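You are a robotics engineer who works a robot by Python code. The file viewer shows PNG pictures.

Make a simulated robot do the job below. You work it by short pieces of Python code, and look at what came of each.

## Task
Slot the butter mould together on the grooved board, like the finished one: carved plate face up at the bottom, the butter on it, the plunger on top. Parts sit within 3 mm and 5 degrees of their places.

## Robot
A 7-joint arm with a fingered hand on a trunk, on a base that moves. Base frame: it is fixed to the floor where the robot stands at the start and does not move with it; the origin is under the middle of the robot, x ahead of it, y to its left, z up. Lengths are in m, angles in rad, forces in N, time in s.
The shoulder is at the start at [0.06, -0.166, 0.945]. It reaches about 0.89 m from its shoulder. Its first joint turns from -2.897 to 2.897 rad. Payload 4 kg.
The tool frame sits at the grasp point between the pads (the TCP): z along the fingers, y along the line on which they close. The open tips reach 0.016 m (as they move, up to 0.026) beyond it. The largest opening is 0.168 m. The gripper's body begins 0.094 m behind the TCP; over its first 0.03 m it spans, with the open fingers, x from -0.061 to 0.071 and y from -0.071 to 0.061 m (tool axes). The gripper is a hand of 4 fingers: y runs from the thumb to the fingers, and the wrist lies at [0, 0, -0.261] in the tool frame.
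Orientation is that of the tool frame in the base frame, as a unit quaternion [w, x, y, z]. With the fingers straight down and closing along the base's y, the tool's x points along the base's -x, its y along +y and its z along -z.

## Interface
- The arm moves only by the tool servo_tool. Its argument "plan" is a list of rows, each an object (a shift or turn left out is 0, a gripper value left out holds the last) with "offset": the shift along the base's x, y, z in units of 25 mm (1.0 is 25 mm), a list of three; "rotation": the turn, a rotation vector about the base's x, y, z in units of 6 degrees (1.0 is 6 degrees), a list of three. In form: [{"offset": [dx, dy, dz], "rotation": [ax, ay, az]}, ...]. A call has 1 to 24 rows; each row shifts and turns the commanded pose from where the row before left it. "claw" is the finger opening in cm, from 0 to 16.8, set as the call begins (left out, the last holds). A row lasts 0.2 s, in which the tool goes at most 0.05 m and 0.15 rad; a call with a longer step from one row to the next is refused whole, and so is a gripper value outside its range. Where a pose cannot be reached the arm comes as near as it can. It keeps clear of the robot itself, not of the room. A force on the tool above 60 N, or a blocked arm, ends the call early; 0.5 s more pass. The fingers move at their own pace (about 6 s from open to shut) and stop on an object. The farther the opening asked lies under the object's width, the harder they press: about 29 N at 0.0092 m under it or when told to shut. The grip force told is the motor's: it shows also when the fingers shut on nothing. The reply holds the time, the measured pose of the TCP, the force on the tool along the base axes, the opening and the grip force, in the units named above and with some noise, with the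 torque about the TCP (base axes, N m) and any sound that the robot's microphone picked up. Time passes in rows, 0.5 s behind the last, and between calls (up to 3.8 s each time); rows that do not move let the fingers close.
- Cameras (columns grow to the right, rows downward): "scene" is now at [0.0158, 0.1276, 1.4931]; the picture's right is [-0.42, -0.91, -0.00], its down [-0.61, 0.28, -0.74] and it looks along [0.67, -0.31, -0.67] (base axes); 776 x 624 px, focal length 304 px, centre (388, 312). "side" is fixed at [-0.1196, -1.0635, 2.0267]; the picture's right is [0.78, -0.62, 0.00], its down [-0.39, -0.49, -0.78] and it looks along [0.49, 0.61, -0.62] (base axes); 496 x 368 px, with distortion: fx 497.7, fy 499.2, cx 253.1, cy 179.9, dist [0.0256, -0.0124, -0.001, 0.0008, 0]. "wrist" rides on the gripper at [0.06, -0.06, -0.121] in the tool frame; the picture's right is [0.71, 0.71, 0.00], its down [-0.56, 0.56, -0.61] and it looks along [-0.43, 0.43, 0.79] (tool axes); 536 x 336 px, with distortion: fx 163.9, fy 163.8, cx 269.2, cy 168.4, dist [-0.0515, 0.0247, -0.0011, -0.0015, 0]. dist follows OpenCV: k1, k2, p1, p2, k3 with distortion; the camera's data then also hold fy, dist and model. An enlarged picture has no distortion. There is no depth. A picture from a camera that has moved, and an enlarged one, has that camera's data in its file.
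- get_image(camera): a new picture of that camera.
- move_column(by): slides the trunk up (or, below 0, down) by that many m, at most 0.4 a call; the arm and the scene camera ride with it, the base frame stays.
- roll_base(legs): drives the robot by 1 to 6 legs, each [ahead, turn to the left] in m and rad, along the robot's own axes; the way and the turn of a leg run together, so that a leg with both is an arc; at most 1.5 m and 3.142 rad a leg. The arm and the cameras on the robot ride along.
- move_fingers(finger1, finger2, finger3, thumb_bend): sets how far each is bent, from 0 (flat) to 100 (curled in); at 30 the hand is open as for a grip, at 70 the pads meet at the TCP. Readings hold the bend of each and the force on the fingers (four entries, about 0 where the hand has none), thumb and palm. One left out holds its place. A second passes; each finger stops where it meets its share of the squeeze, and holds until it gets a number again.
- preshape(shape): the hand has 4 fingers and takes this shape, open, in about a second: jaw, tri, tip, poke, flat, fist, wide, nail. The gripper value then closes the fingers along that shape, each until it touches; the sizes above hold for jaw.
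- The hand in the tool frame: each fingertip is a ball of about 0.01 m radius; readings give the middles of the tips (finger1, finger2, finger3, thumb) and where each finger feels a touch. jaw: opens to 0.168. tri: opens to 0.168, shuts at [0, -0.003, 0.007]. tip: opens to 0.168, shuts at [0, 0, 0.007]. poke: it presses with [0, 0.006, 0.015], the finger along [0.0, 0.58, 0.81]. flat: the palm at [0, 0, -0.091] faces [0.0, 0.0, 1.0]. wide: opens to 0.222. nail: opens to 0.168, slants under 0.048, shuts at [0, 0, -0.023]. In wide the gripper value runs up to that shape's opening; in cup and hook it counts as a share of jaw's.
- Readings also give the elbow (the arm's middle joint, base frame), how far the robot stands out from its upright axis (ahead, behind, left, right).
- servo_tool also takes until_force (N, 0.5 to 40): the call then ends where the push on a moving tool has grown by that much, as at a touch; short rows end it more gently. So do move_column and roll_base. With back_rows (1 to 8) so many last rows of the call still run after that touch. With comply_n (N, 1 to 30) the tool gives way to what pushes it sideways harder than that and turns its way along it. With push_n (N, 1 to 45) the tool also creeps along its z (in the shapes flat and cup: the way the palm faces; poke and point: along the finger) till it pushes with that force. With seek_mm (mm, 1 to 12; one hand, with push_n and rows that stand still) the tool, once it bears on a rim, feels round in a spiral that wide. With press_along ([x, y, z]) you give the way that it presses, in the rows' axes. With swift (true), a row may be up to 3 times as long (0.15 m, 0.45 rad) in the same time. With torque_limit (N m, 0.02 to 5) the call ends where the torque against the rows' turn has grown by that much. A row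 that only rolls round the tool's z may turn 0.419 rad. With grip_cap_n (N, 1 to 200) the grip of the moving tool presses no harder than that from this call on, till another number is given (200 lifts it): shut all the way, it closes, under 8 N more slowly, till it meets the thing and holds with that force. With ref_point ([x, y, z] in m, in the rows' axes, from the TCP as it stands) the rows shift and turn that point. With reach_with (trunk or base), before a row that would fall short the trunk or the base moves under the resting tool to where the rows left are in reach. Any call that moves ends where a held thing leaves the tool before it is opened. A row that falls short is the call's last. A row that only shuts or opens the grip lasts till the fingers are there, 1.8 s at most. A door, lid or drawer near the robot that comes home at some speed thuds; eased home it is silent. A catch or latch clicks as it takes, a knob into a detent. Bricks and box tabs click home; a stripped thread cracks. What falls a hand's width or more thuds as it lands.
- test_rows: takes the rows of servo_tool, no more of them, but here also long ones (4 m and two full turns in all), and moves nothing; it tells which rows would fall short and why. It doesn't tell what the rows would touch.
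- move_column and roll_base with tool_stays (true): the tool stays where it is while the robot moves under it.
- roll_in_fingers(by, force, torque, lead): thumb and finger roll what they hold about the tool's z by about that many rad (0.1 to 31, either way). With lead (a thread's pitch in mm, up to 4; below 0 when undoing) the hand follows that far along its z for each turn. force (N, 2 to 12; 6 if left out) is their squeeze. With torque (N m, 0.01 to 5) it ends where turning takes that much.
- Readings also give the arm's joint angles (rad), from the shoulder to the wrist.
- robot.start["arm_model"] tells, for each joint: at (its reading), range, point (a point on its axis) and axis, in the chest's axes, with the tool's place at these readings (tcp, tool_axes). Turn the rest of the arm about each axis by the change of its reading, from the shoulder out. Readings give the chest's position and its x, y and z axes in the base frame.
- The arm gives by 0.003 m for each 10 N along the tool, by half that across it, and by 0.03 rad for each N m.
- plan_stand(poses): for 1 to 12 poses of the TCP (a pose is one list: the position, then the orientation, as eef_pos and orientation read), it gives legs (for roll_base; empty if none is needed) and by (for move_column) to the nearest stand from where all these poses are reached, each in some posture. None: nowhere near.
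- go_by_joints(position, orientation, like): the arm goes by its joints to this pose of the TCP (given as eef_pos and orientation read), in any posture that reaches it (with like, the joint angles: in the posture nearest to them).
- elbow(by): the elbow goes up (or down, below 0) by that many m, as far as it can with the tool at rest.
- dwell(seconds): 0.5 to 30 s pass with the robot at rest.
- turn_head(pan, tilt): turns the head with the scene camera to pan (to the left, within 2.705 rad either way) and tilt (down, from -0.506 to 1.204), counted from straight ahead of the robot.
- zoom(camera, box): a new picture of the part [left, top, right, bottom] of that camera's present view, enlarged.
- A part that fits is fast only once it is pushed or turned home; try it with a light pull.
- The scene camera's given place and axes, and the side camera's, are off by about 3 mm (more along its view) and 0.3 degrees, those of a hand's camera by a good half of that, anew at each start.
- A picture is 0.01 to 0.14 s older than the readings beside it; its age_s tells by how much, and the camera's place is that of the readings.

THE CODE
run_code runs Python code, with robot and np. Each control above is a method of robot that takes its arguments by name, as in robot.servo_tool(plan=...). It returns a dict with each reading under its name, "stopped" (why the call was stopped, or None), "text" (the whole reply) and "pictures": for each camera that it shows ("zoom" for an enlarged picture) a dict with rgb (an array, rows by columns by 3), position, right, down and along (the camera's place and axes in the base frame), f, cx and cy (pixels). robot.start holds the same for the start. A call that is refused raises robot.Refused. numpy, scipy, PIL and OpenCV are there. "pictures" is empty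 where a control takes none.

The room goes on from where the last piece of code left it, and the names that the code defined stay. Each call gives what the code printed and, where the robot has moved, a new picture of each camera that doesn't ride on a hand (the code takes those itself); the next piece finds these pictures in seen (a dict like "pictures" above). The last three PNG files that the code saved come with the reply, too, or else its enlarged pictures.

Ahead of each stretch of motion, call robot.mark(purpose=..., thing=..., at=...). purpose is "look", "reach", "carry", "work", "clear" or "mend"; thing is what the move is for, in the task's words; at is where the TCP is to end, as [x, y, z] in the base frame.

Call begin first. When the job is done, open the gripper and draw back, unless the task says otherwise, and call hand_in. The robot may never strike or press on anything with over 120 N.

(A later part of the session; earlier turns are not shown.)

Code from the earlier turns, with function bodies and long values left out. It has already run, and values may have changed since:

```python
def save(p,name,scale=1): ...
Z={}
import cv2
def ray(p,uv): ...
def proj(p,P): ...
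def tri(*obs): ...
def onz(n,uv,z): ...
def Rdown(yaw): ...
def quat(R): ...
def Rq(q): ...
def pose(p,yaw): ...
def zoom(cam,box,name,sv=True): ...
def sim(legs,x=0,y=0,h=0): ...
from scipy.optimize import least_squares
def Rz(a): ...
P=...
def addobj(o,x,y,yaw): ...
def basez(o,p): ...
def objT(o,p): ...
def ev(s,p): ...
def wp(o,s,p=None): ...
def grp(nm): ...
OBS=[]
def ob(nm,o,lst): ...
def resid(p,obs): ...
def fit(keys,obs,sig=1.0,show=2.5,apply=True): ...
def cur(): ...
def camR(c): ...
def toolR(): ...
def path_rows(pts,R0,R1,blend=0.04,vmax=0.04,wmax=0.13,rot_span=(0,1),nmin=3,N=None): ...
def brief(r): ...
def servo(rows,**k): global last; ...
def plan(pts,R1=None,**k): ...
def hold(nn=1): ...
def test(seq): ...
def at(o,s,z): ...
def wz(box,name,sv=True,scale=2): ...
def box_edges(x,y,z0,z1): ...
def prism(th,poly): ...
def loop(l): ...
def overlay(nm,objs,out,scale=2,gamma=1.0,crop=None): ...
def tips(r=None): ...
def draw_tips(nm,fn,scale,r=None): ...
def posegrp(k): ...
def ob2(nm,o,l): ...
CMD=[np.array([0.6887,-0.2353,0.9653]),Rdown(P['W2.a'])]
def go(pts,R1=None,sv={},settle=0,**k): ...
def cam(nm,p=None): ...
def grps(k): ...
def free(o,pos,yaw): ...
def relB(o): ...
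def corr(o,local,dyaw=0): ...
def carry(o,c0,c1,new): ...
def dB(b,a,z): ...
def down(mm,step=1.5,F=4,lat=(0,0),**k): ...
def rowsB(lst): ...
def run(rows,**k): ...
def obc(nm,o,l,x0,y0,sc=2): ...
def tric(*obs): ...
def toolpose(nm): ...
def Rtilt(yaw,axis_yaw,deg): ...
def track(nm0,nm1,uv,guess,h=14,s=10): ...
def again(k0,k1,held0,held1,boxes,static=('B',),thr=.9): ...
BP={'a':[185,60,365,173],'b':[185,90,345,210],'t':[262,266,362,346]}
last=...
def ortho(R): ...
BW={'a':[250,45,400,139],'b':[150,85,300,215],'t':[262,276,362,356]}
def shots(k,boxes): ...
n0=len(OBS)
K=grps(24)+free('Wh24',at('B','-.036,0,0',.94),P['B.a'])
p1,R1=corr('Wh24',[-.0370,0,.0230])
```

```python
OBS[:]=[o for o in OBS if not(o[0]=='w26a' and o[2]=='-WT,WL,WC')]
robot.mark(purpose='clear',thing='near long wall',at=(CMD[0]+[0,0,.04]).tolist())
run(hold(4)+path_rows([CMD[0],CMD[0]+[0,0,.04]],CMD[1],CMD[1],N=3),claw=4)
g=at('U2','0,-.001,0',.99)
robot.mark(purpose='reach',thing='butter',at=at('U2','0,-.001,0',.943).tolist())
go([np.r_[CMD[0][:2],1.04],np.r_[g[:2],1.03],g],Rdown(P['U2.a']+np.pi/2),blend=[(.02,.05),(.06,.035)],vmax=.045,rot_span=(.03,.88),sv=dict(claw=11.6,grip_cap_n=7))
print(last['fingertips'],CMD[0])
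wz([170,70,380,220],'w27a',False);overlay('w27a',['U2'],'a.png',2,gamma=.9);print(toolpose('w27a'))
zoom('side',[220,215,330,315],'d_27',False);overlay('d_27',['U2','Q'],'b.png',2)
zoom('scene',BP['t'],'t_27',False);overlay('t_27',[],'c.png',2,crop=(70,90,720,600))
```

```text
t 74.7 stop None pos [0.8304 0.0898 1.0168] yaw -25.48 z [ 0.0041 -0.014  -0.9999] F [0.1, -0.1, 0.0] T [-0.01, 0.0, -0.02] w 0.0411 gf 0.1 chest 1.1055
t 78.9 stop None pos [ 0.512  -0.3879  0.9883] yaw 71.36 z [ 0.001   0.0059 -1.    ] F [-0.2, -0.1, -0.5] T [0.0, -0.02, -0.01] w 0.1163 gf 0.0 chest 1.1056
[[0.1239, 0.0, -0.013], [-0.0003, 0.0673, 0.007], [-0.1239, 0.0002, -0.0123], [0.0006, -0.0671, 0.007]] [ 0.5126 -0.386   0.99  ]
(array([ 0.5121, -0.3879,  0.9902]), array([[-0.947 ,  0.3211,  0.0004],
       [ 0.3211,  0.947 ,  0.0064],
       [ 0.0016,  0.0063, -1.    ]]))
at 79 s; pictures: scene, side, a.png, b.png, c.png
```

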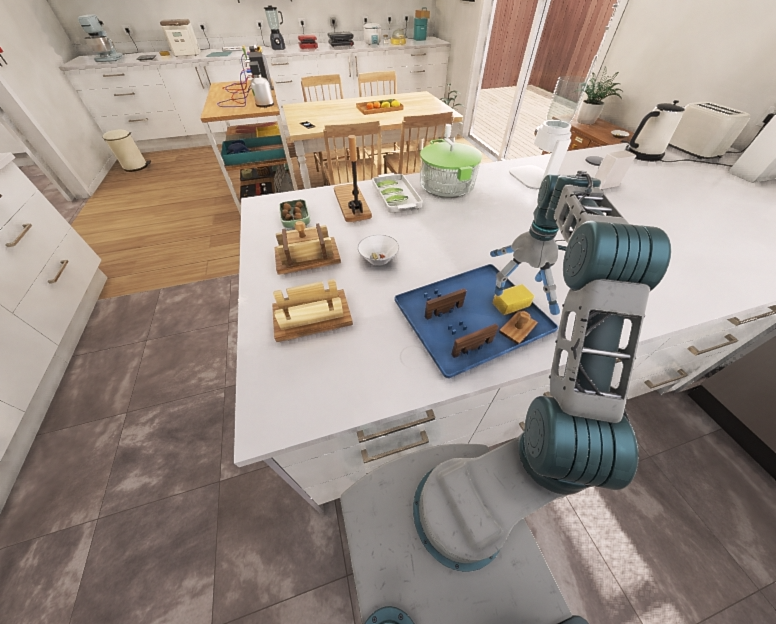

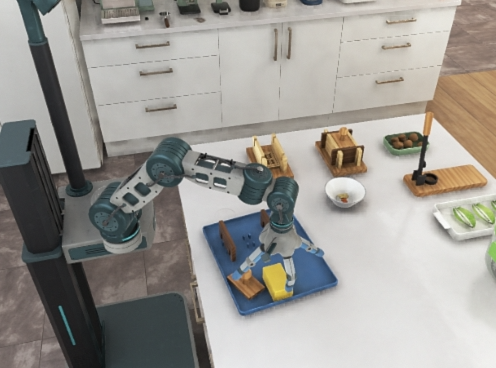

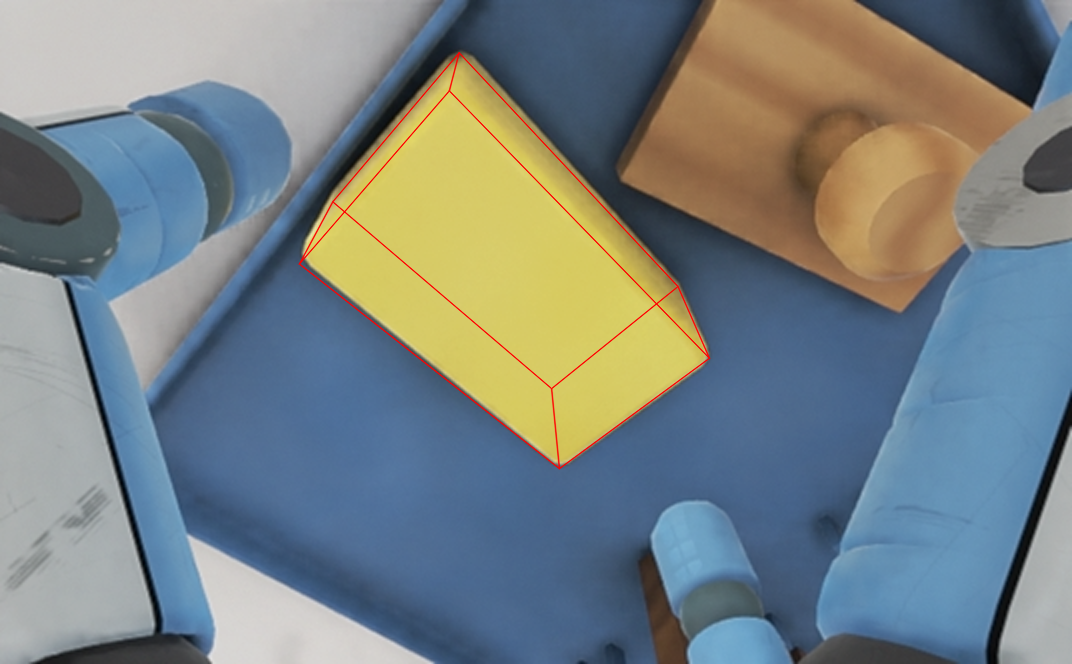

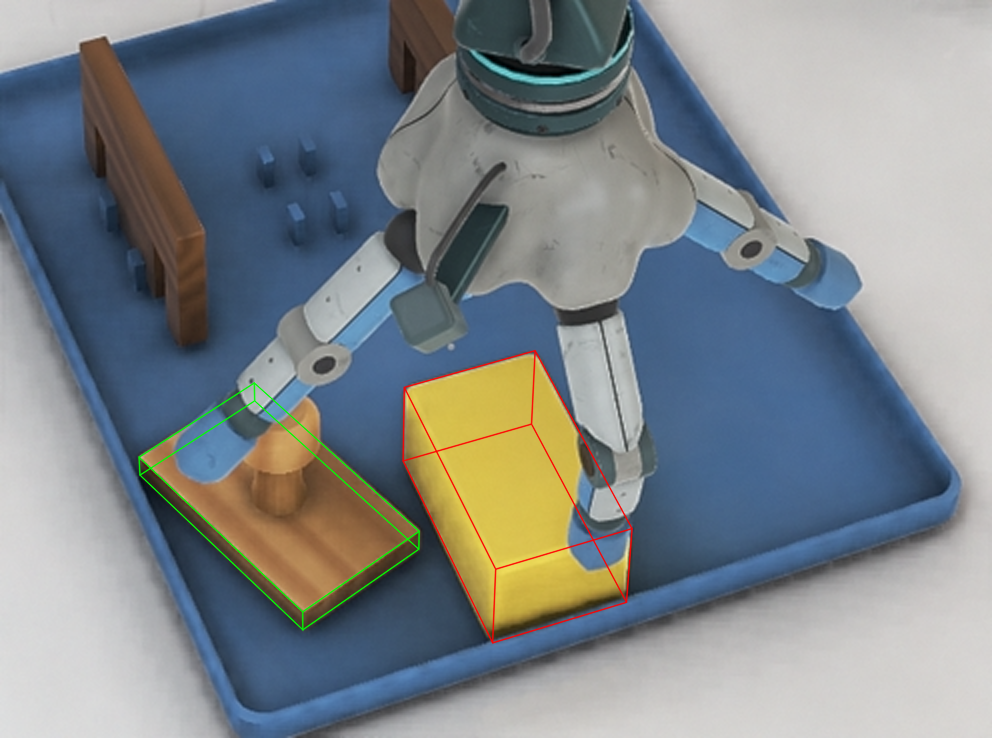

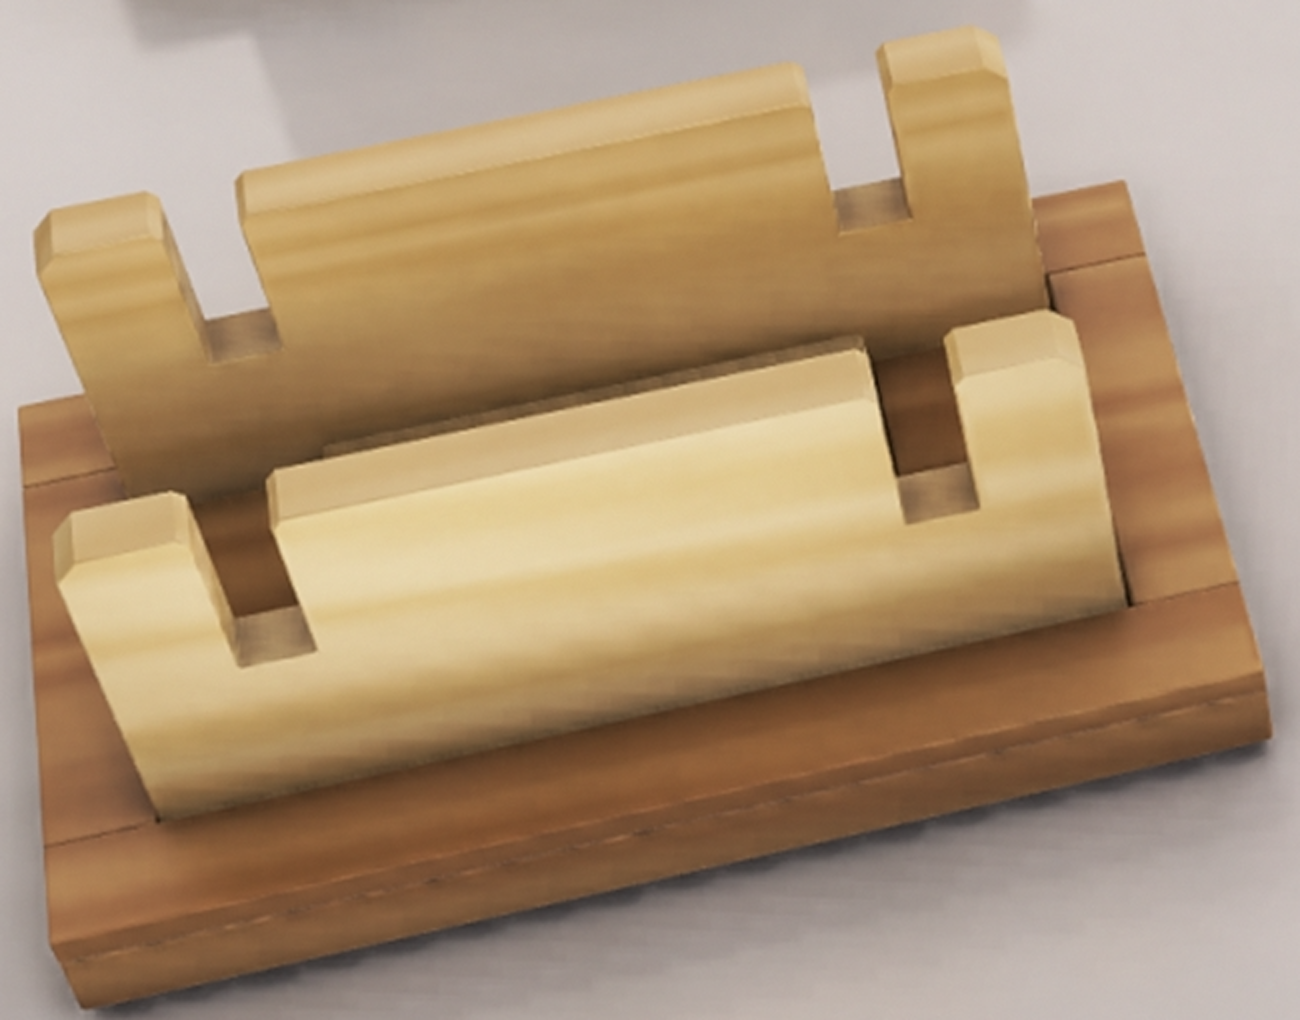

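```python
CMD[0]=np.array([0.5122,-0.3873,0.99])
go([at('U2','0,-.001,0',.9435)],vmax=.018)
run(hold(1),claw=8.2,grip_cap_n=8);print(last.get('touch'),last['finger forces'],last['fingertips'])
wz([170,70,380,220],'w28a',False);overlay('w28a',['U2'],'a.png',2,gamma=.9);print(toolpose('w28a')[0])
```

```text
t 80.2 stop None pos [ 0.5116 -0.387   0.9433] yaw 71.36 z [ 0.001   0.0059 -1.    ] F [-0.2, -0.6, 0.2] T [0.02, 0.0, -0.02] w 0.1163 gf 0.1 chest 1.1056
t 81.5 stop None pos [ 0.5114 -0.3872  0.9428] yaw 71.36 z [ 0.001   0.0059 -1.    ] F [0.2, -0.7, -0.3] T [-0.02, -0.01, 0.02] w 0.0911 gf 8.1 chest 1.1056
[None, [0.0001, 0.0478, 0.0076], None, [-0.0009, -0.0477, 0.0071]] [0.0, 7.5, 0.0, 0.0, 8.0, 0.0] [[0.1117, -0.0002, -0.0034], [-0.0001, 0.055, 0.0069], [-0.1122, 0.0, -0.0026], [0.0001, -0.0553, 0.0076]]
[ 0.5109 -0.3866  0.9434]
at 81 s; pictures: scene, side, a.png
```

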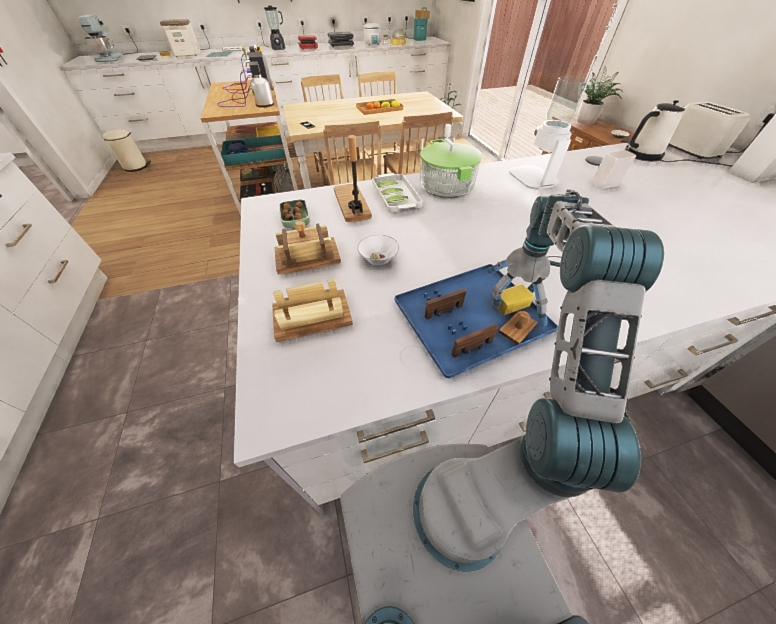

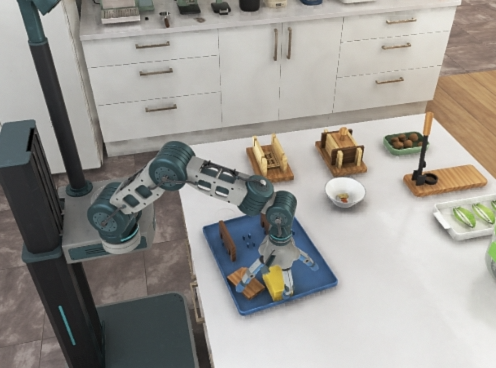

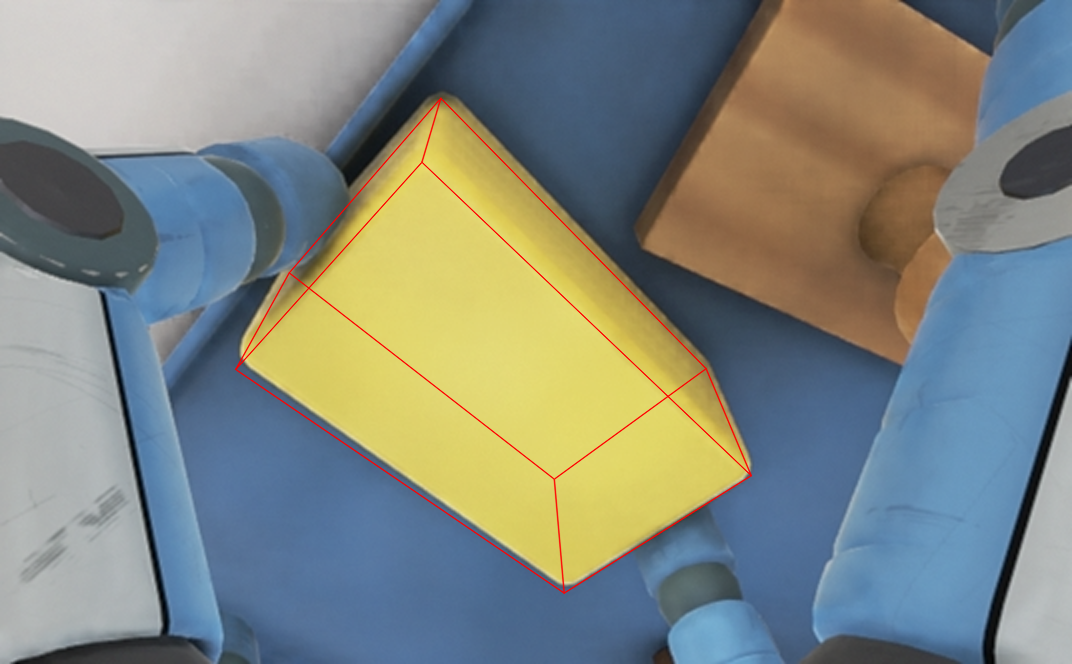

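```python
tgt=at('B','0,0,0',1.036)
robot.mark(purpose='carry',thing='butter, onto the carved plate',at=at('B','0,0,0',.971).tolist())
go([np.r_[CMD[0][:2],1.05],np.r_[tgt[:2],1.052],tgt],Rdown(P['B.a']+np.pi/2),blend=[(.04,.04),(.05,.016)],vmax=.036,rot_span=(.2,.9))
print(last['fingertips'],last.get('touch'),last['finger forces'])
BU={'a':[190,60,370,220],'t':[262,266,362,346]}
shots(29,BU);K=carry('U2','w28a','w29a','Uh29')
free('Wn',wp('B','-.0367,.0004,.0138'),P['B.a']);free('Wf',wp('B','.0369,.0004,.0138'),P['B.a'])
overlay('w29a',[],'a.png',2,gamma=.9);overlay('w29a',['Uh29','Wn','Wf','B'],'b.png',2,gamma=.9);overlay('t_29',['Uh29'],'c.png',2,crop=(50,60,720,560))
```

```text
t 87.1 stop None pos [0.8662 0.0722 1.0369] yaw 64.46 z [ 0.0004  0.002  -1.    ] F [-0.8, 0.5, -2.6] T [-0.03, 0.02, -0.04] w 0.091 gf 8.0 chest 1.1056
t 87.5 stop None pos [0.8666 0.0719 1.0325] yaw 64.46 z [-0.003   0.0048 -1.    ] F [0.0, -0.4, -2.5] T [0.02, -0.01, -0.02] w 0.091 gf 7.6 chest 1.1056
[[0.0987, 0.0003, 0.0045], [-0.0001, 0.055, 0.0069], [-0.1078, 0.0004, -0.0006], [0.0001, -0.0553, 0.0076]] [None, [0.0001, 0.0476, 0.008], None, [0.0004, -0.0473, 0.0071]] [0.0, 8.1, 0.0, 0.0, 7.9, 0.0]
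at 88 s; pictures: scene, side, a.png, b.png, c.png
```

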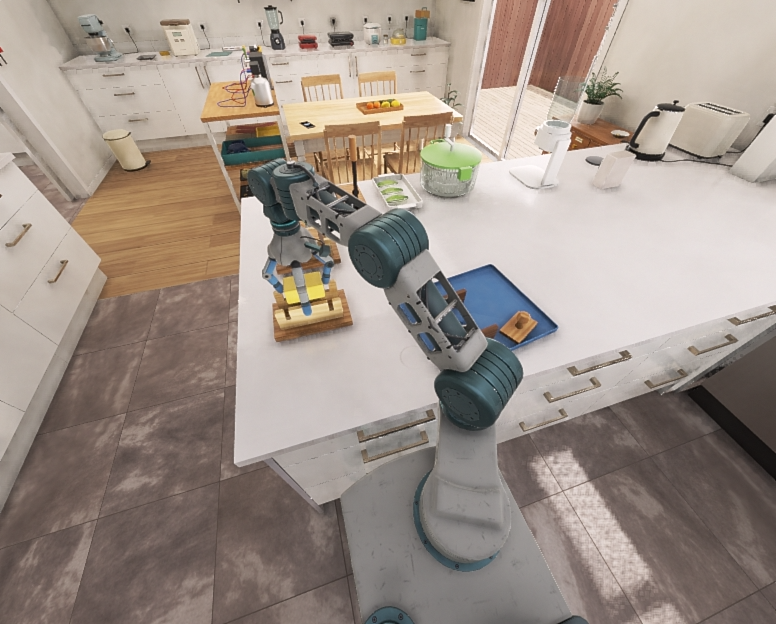

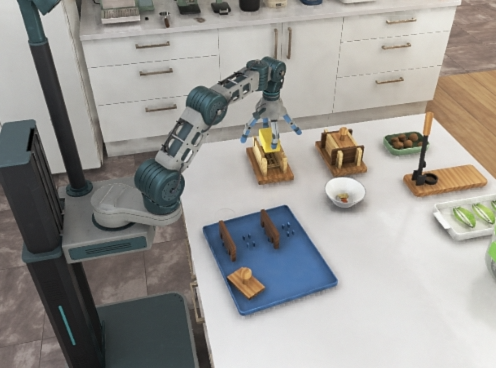

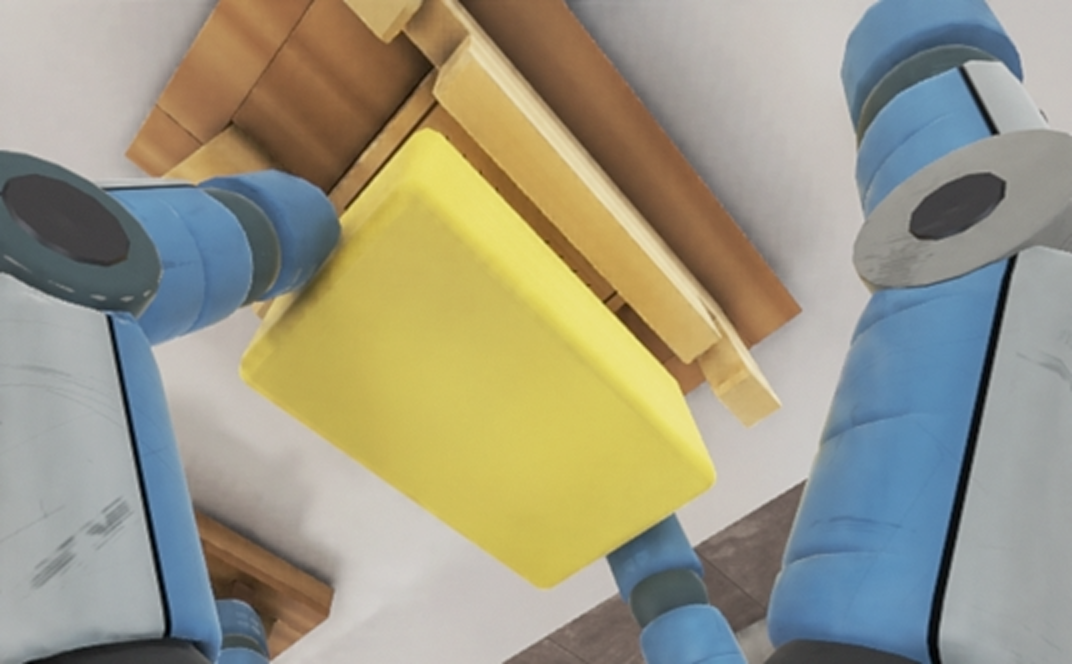

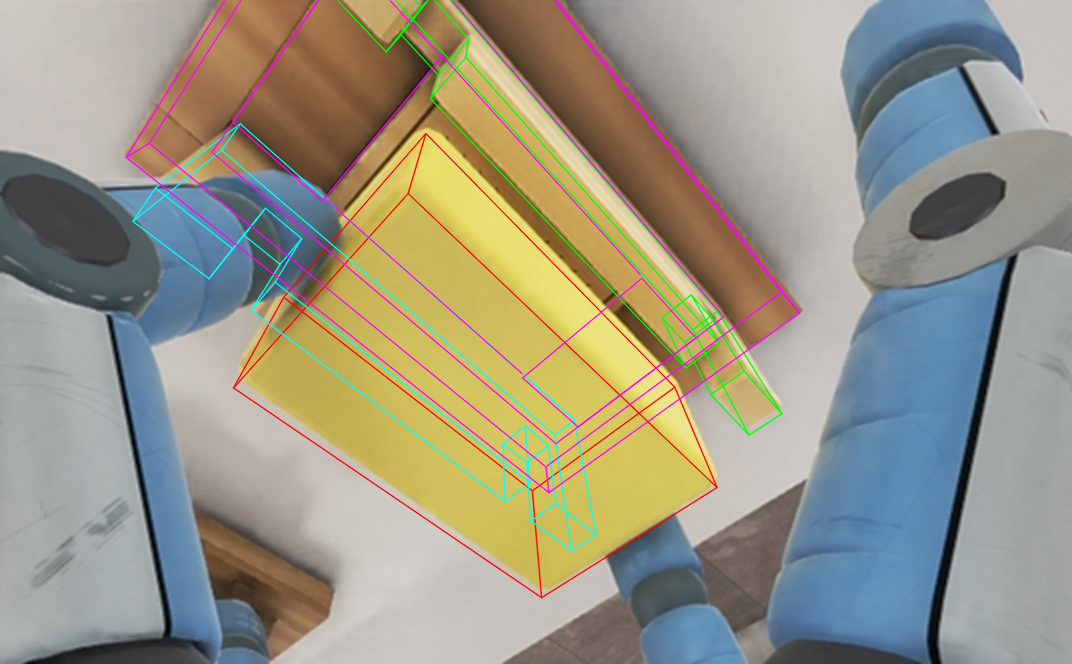

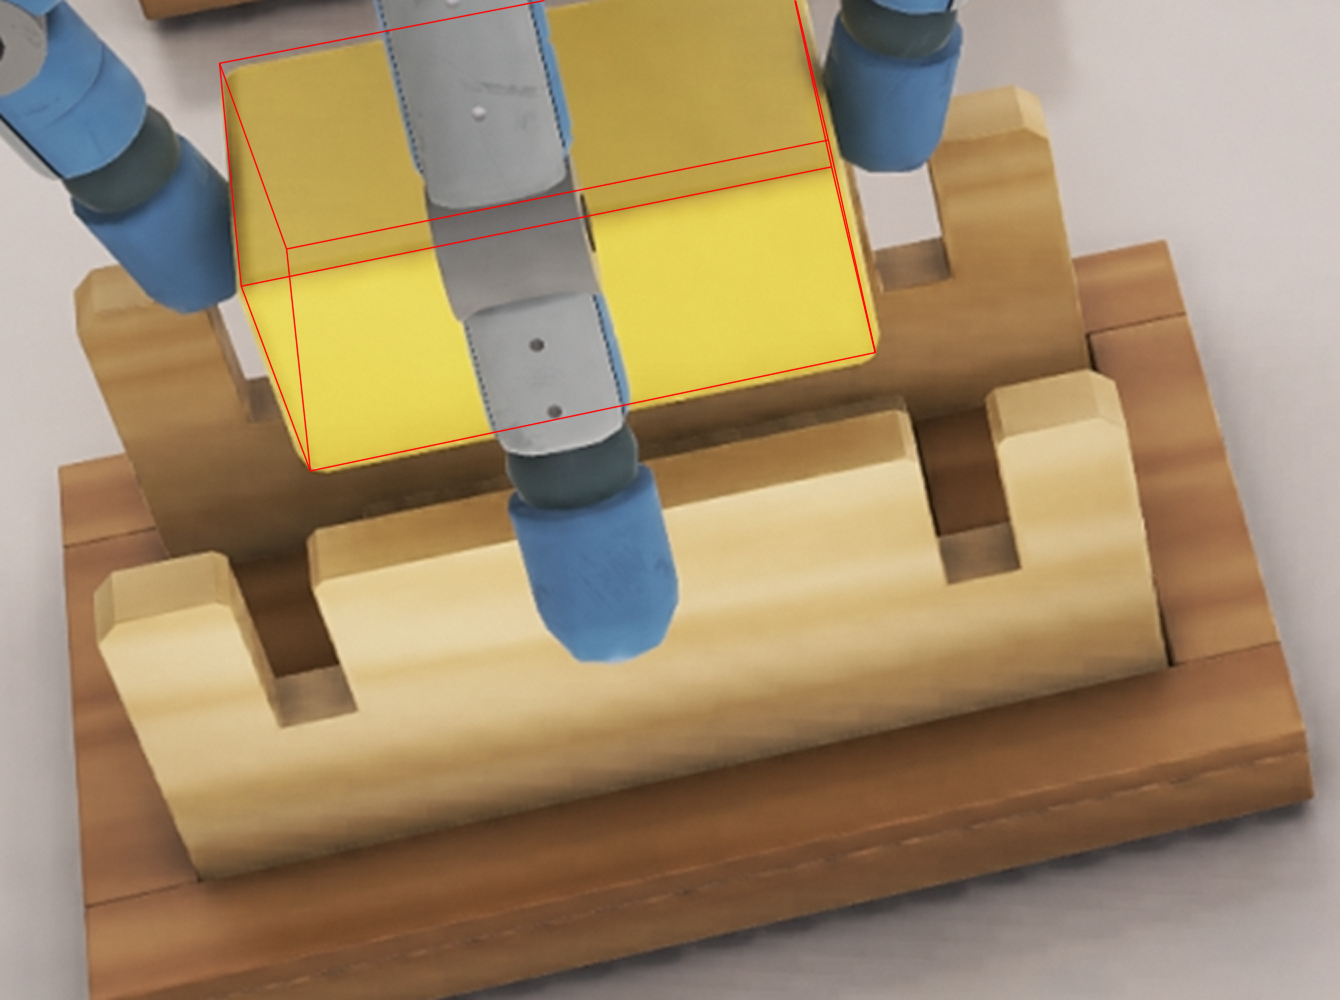

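```python
def yellow_edge(nm,step=6):
    rgb=cv2.GaussianBlur(Z[nm]['rgb'].astype(np.uint8),(0,0),.7);h=cv2.cvtColor(rgb,cv2.COLOR_RGB2HSV_FULL).astype(float);H=h[...,0]*360/256
    m=((H>47)&(H<66)&(h[...,1]>105)&(h[...,2]>130)).astype(np.uint8);m=cv2.morphologyEx(m,cv2.MORPH_OPEN,np.ones((5,5)))
    fin=((H>150)&(H<260)&(h[...,1]>40)).astype(np.uint8);fin=cv2.dilate(fin,np.ones((15,15)))
    cs=[c[:,0] for c in cv2.findContours(m,cv2.RETR_EXTERNAL,cv2.CHAIN_APPROX_NONE)[0] if cv2.contourArea(c)>2500]
    al_=np.vstack(cs);hull=cv2.convexHull(al_)
    return np.array([q for q in al_[::step] if not fin[q[1],q[0]] and abs(cv2.pointPolygonTest(hull,(float(q[0]),float(q[1])),True))<1.5])+.5
def fit_butter(o,nms):
    rays=[];E={}
    for nm in nms:
        c=cam(nm);E[nm]=yellow_edge(nm);rays+=[ray(c,uv) for uv in E[nm]]
    O=np.array([r[0] for r in rays]);Dv=np.array([r[1] for r in rays]);keys=[o+'.'+c for c in 'xyzarp'];rr=.003
    def f(x):
        p=dict(P);p.update(zip(keys,x));R,T=objT(o,p);hs=np.array(x[6:9]);C=T+R[:,2]*hs[2]
        o_=(O-C)@R;d=Dv@R;s=-(o_*d).sum(1)[:,None]+np.linspace(-.06,.06,241);q=np.abs(o_[:,None]+s[...,None]*d[:,None])-(hs-rr)
        sd=(np.linalg.norm(np.maximum(q,0),axis=2)+np.minimum(q.max(2),0)-rr).min(1)
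        return np.r_[sd/.0004,(hs-[.0277,.0476,.0225])/[.0002,.0001,.0004]]
    s=least_squares(f,[P[k] for k in keys]+[.0277,.0476,.0225],x_scale=.001,loss='cauchy');P.update(zip(keys,map(float,s.x[:6])))
    print({k:len(v) for k,v in E.items()},'half sizes',s.x[6:]*1000,'med',np.median(np.abs(s.fun))*.4);relB(o);return E
n0=len(OBS);K=grps(29)
ob2('w29a','B',[('BW,-BL,BH',124,155),('-BW,BL,BH',803,311),('GI,-GL,BH',231,120)][1:])
obc('t_29','B',[('BW,BL,BH',58,467),('BW,-BL,BH',1166,239),('GW,-GL,BH',1089,333),('-GW,-GL,BH',1173,665),('-GW,GL,BH',199,881),('-GW,BL,BH',85,907),('-BW,-BL,0',1314,797)],50,60)
obc('t_29','Wn',[('-WT,S2,SZ',281,728),('-WT,S1,SZ',358,710),('-WT,-S1,SZ',948,584),('-WT,-S2,SZ',1021,567)],50,60)
_=fit(K,OBS[n0:])
E_=fit_butter('Uh29',['w29a','t_29']);print(CMD[0],toolpose('w29a')[0])
```

```text
rms 0.53
cp29_0=-0.0±0.4; cp29_1=0.2±0.4; cp29_2=0.4±0.5; cp29_3=-0.07±0.10°; cp29_4=-0.03±0.10°; cp29_5=0.02±0.11°; cq29_0=-0.0±0.2; cq29_1=0.0±0.1; cq29_2=0.1±0.4
{'w29a': 72, 't_29': 83} half sizes [27.415  47.4157 22.0124] med 0.1527387311055996
Uh29 in board frame mm [-1.02 -0.04 93.5 ] rot deg [-0.11  0.96 -0.47]
[0.8677 0.0728 1.036 ] [0.866  0.0716 1.0356]
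at 88 s; pictures: none, as the robot has not moved
```

```python
p1,R1=corr('Uh29',[0,.0003,.086]);p2,_=corr('Uh29',[0,.0003,.0335])
go([p1,p2],R1,blend=.004,vmax=.011,rot_span=(0,.2))
shots(30,BU);K=grps(30);carry('Uh29','w29a','w30a','Uh30');relB('Uh30')
overlay('w30a',[],'a.png',2,gamma=.9);overlay('w30a',['Uh30','Wn','Wf','Pf'],'b.png',2,gamma=.9);overlay('t_30',['Uh30'],'c.png',2,crop=(50,60,720,560))
```

```text
t 89.2 stop None pos [0.8665 0.074  0.9742] yaw 64.93 z [ 0.0161 -0.0015 -0.9999] F [0.3, -0.9, -1.8] T [0.0, 0.0, -0.01] w 0.091 gf 7.4 chest 1.1068
Uh30 in board frame mm [-0.6   1.25 34.78] rot deg [-0.02 -0.18 -0.1 ]
at 89 s; pictures: scene, side, a.png, b.png, c.png
```

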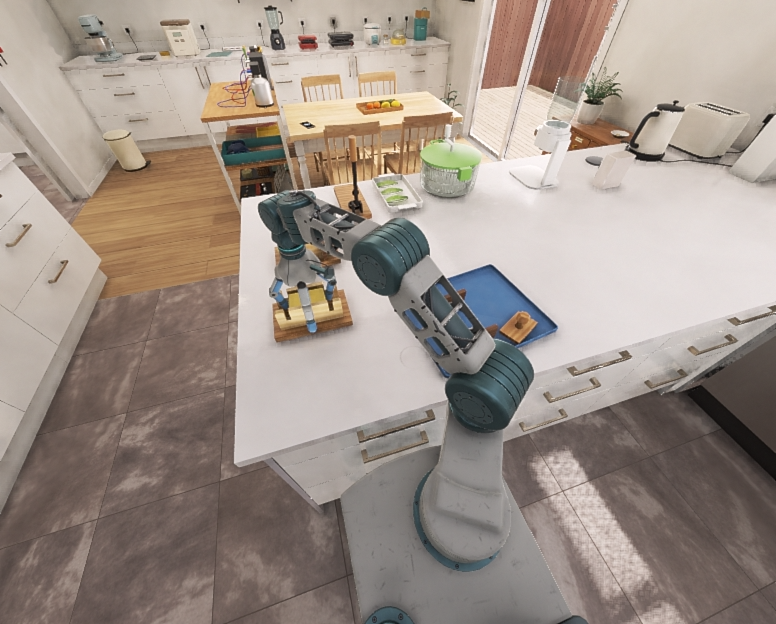

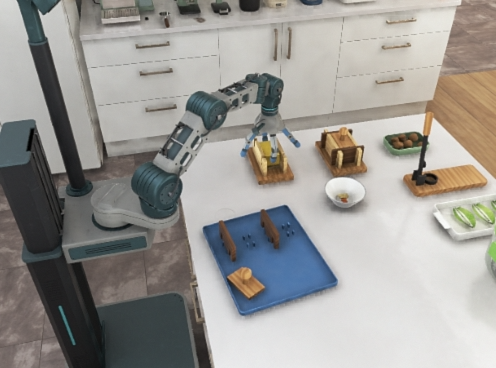

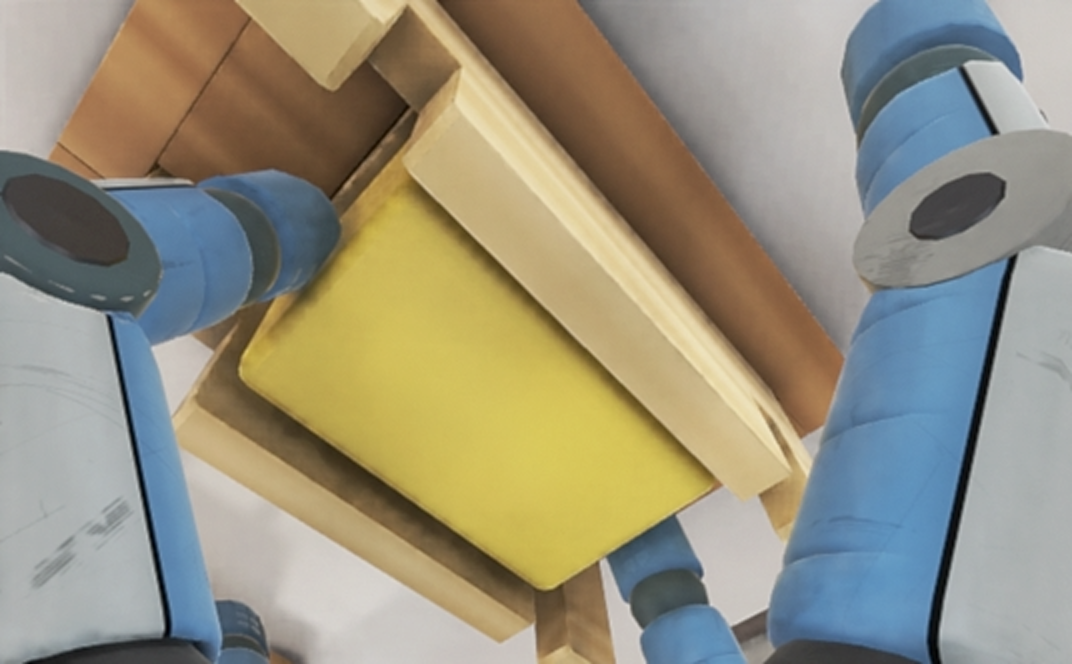

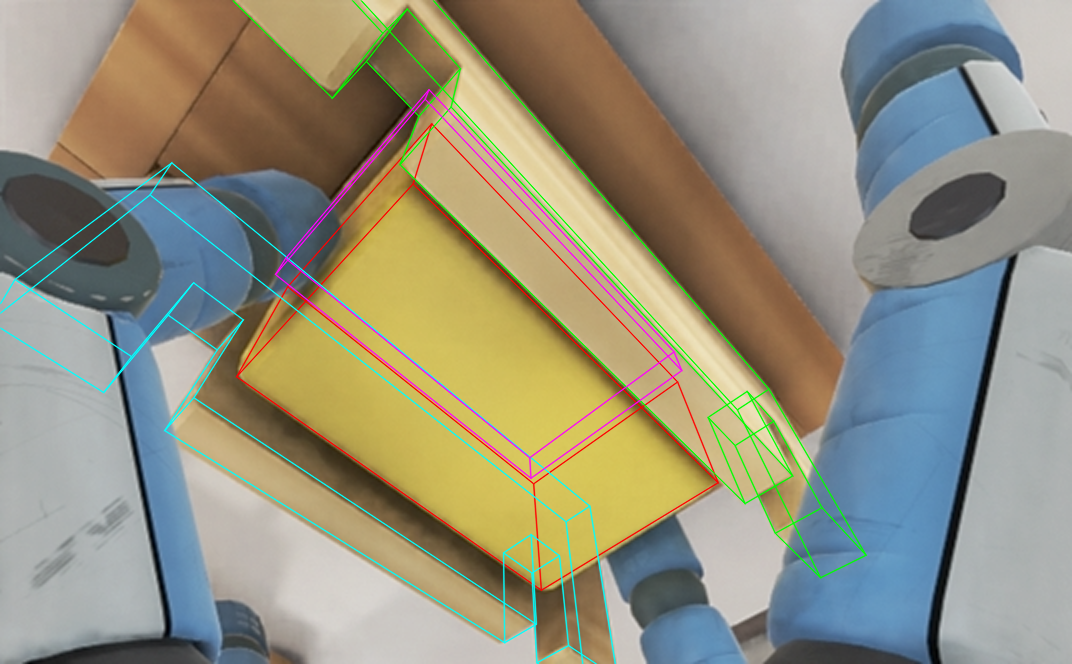

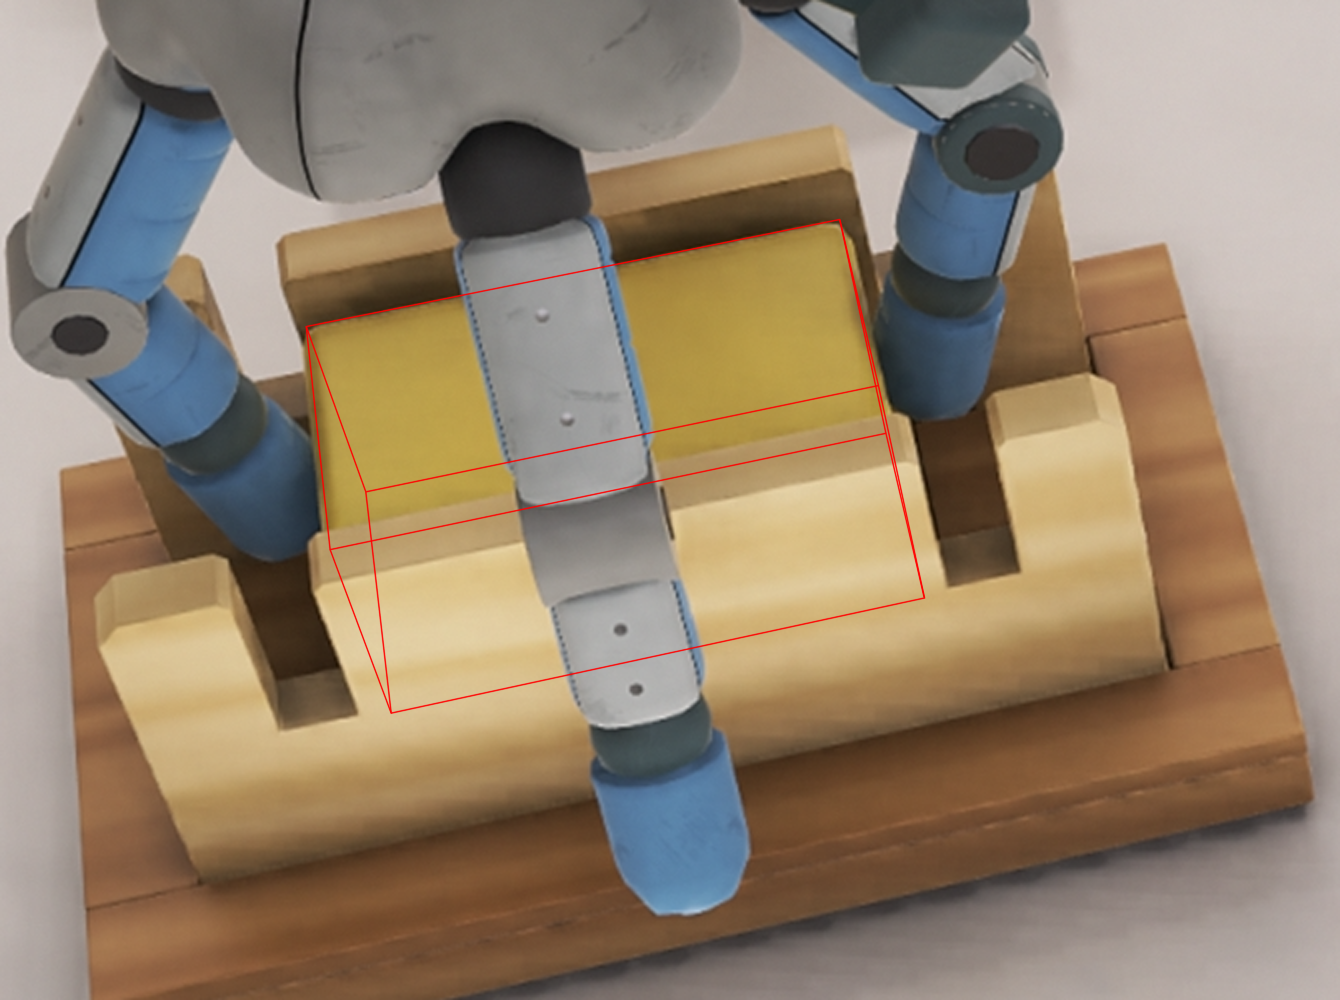

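```python
run(rowsB([((.15,-.25,-1.3),(0,0,0))]*3+[((0,0,-1.1),(0,0,0))]*6),until_force=3)
shots(31,BU);K=grps(31);carry('Uh30','w30a','w31a','Uh31');relB('Uh31')
P.update(UL=.0474,UW=.0274,UH=.044)
overlay('w31a',['Uh31','Wn','Wf','Pf'],'b.png',2,gamma=.9);overlay('t_31',['Uh31','Wn'],'c.png',2,crop=(50,60,720,560))
```

```text
t 91.2 stop stopped in row 7: the force on the tool changed by as much as was asked; the commanded pose now lies on the row's line, as far along as the tool got pos [0.8672 0.0717 0.9696] yaw 64.93 z [ 0.0161 -0.0015 -0.9999] F [-1.5, -0.2, -1.0] T [-0.02, 0.02, -0.01] w 0.091 gf 8.1 chest 1.1067
Uh31 in board frame mm [ 0.89  1.74 28.35] rot deg [ 0.03 -0.11 -0.04]
at 91 s; pictures: scene, side, b.png, c.png
```

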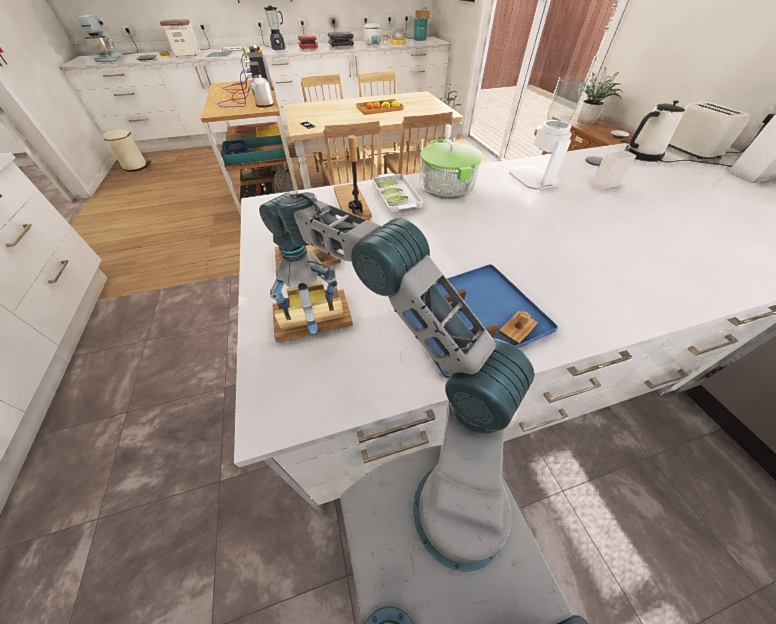

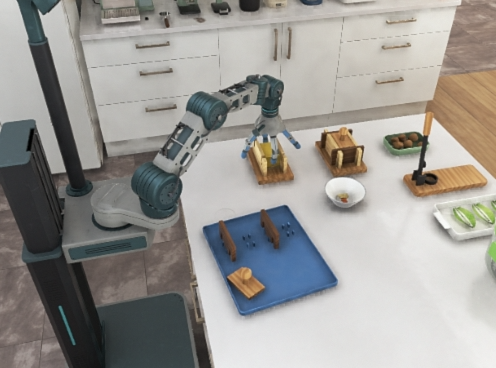

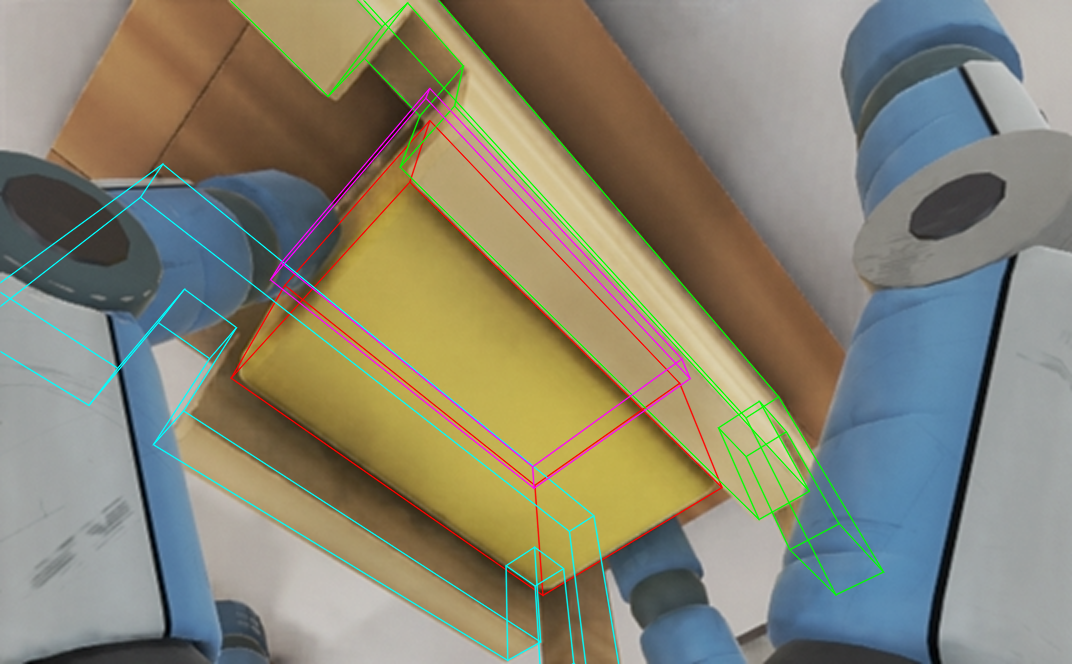

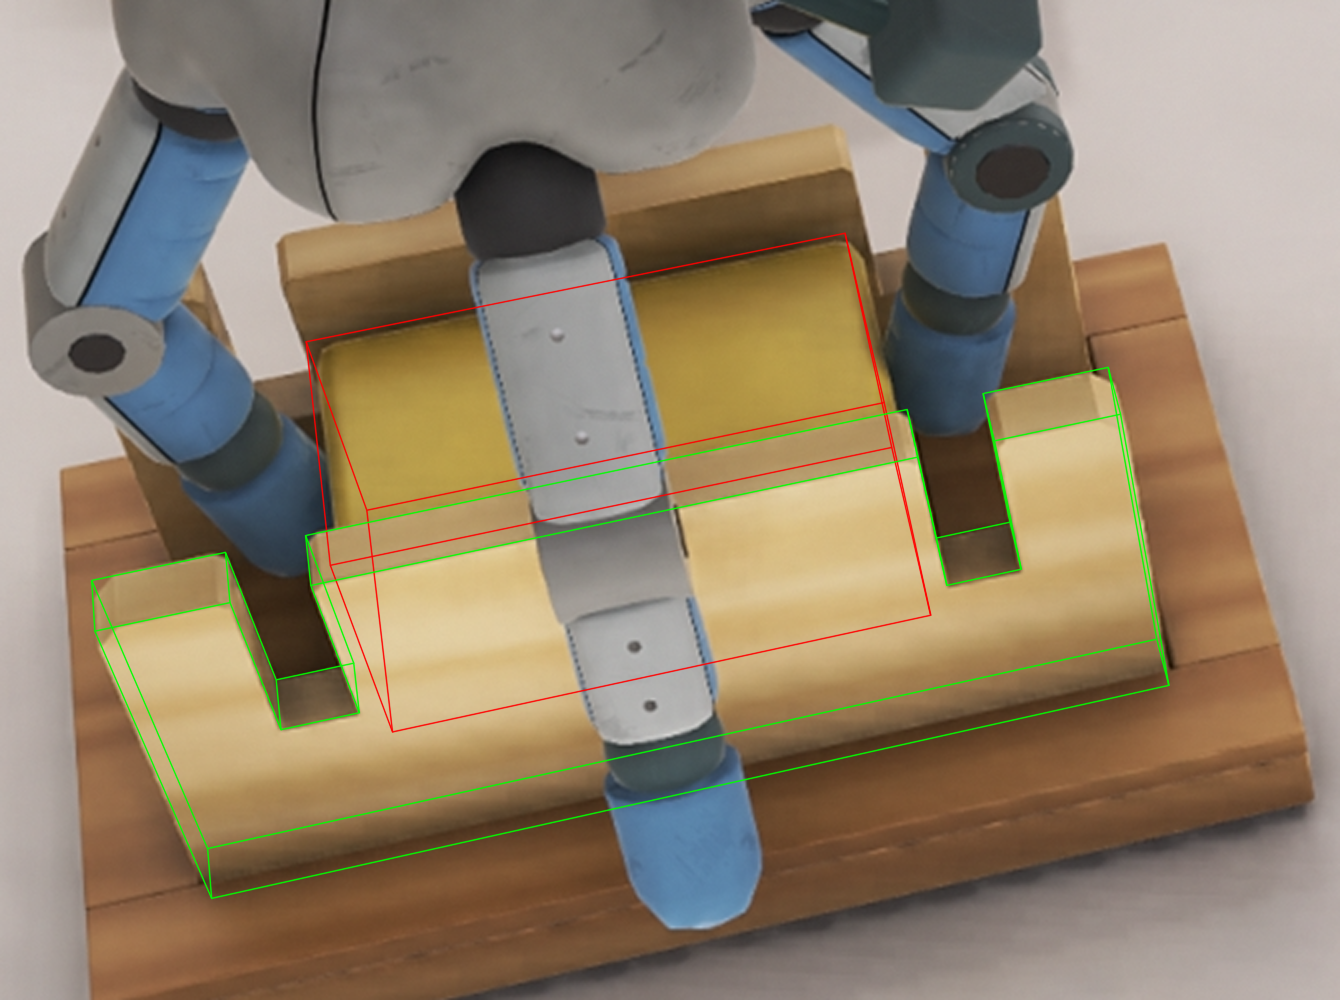

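```python
robot.mark(purpose='clear',thing='butter',at=(CMD[0]+[0,0,.045]).tolist())
run(hold(3)+path_rows([CMD[0],CMD[0]+[0,0,.045]],CMD[1],CMD[1],N=3),claw=11.4)
CMD[1]=ortho(toolpose('w31a')[1]+toolpose('w30a')[1])
g=at('E2','0,-.001,0',1.0)
robot.mark(purpose='reach',thing='first end wall of the mould',at=at('E2','0,-.001,0',.968).tolist())
go([np.r_[CMD[0][:2],1.035],np.r_[g[:2],1.03],g],Rdown(P['E2.a']+np.pi/2),blend=[(.018,.05),(.06,.025)],vmax=.045,rot_span=(.03,.88),sv=dict(claw=14.0,grip_cap_n=14))
print(last['fingertips'],CMD[0])
wz([170,70,380,220],'w32a',False);overlay('w32a',['E2'],'a.png',2,gamma=.7);print(toolpose('w32a'))
zoom('scene',[400,265,520,361],'t_32b',False);overlay('t_32b',['E2','E1'],'b.png',1,gamma=.8)
zoom('scene',BP['t'],'t_32',False);free('Uf',wp('B','0,0,.0285'),P['B.a']);overlay('t_32',['Uf'],'c.png',2,crop=(70,90,720,600))
```

```text
t 93.5 stop None pos [0.8677 0.0722 1.0137] yaw 64.93 z [ 0.0161 -0.0015 -0.9999] F [-0.5, -0.4, -0.7] T [0.04, -0.01, 0.0] w 0.1157 gf 0.1 chest 1.1068
t 96.3 stop None pos [ 0.6225 -0.2195  1.0004] yaw 72.75 z [-0.0017  0.0023 -1.    ] F [-0.3, -0.1, -0.7] T [0.05, -0.03, 0.01] w 0.1419 gf 0.1 chest 1.1067
[[0.1236, 0.0001, -0.0129], [-0.0001, 0.0795, 0.0075], [-0.1236, 0.0006, -0.0122], [-0.0003, -0.0799, 0.0068]] [ 0.6248 -0.2181  1.    ]
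(array([ 0.6233, -0.2189,  1.0015]), array([[-0.9551,  0.2961,  0.0012],
       [ 0.2961,  0.9552, -0.0001],
       [-0.0011,  0.0002, -1.    ]]))
at 96 s; pictures: scene, side, a.png, b.png, c.png
```

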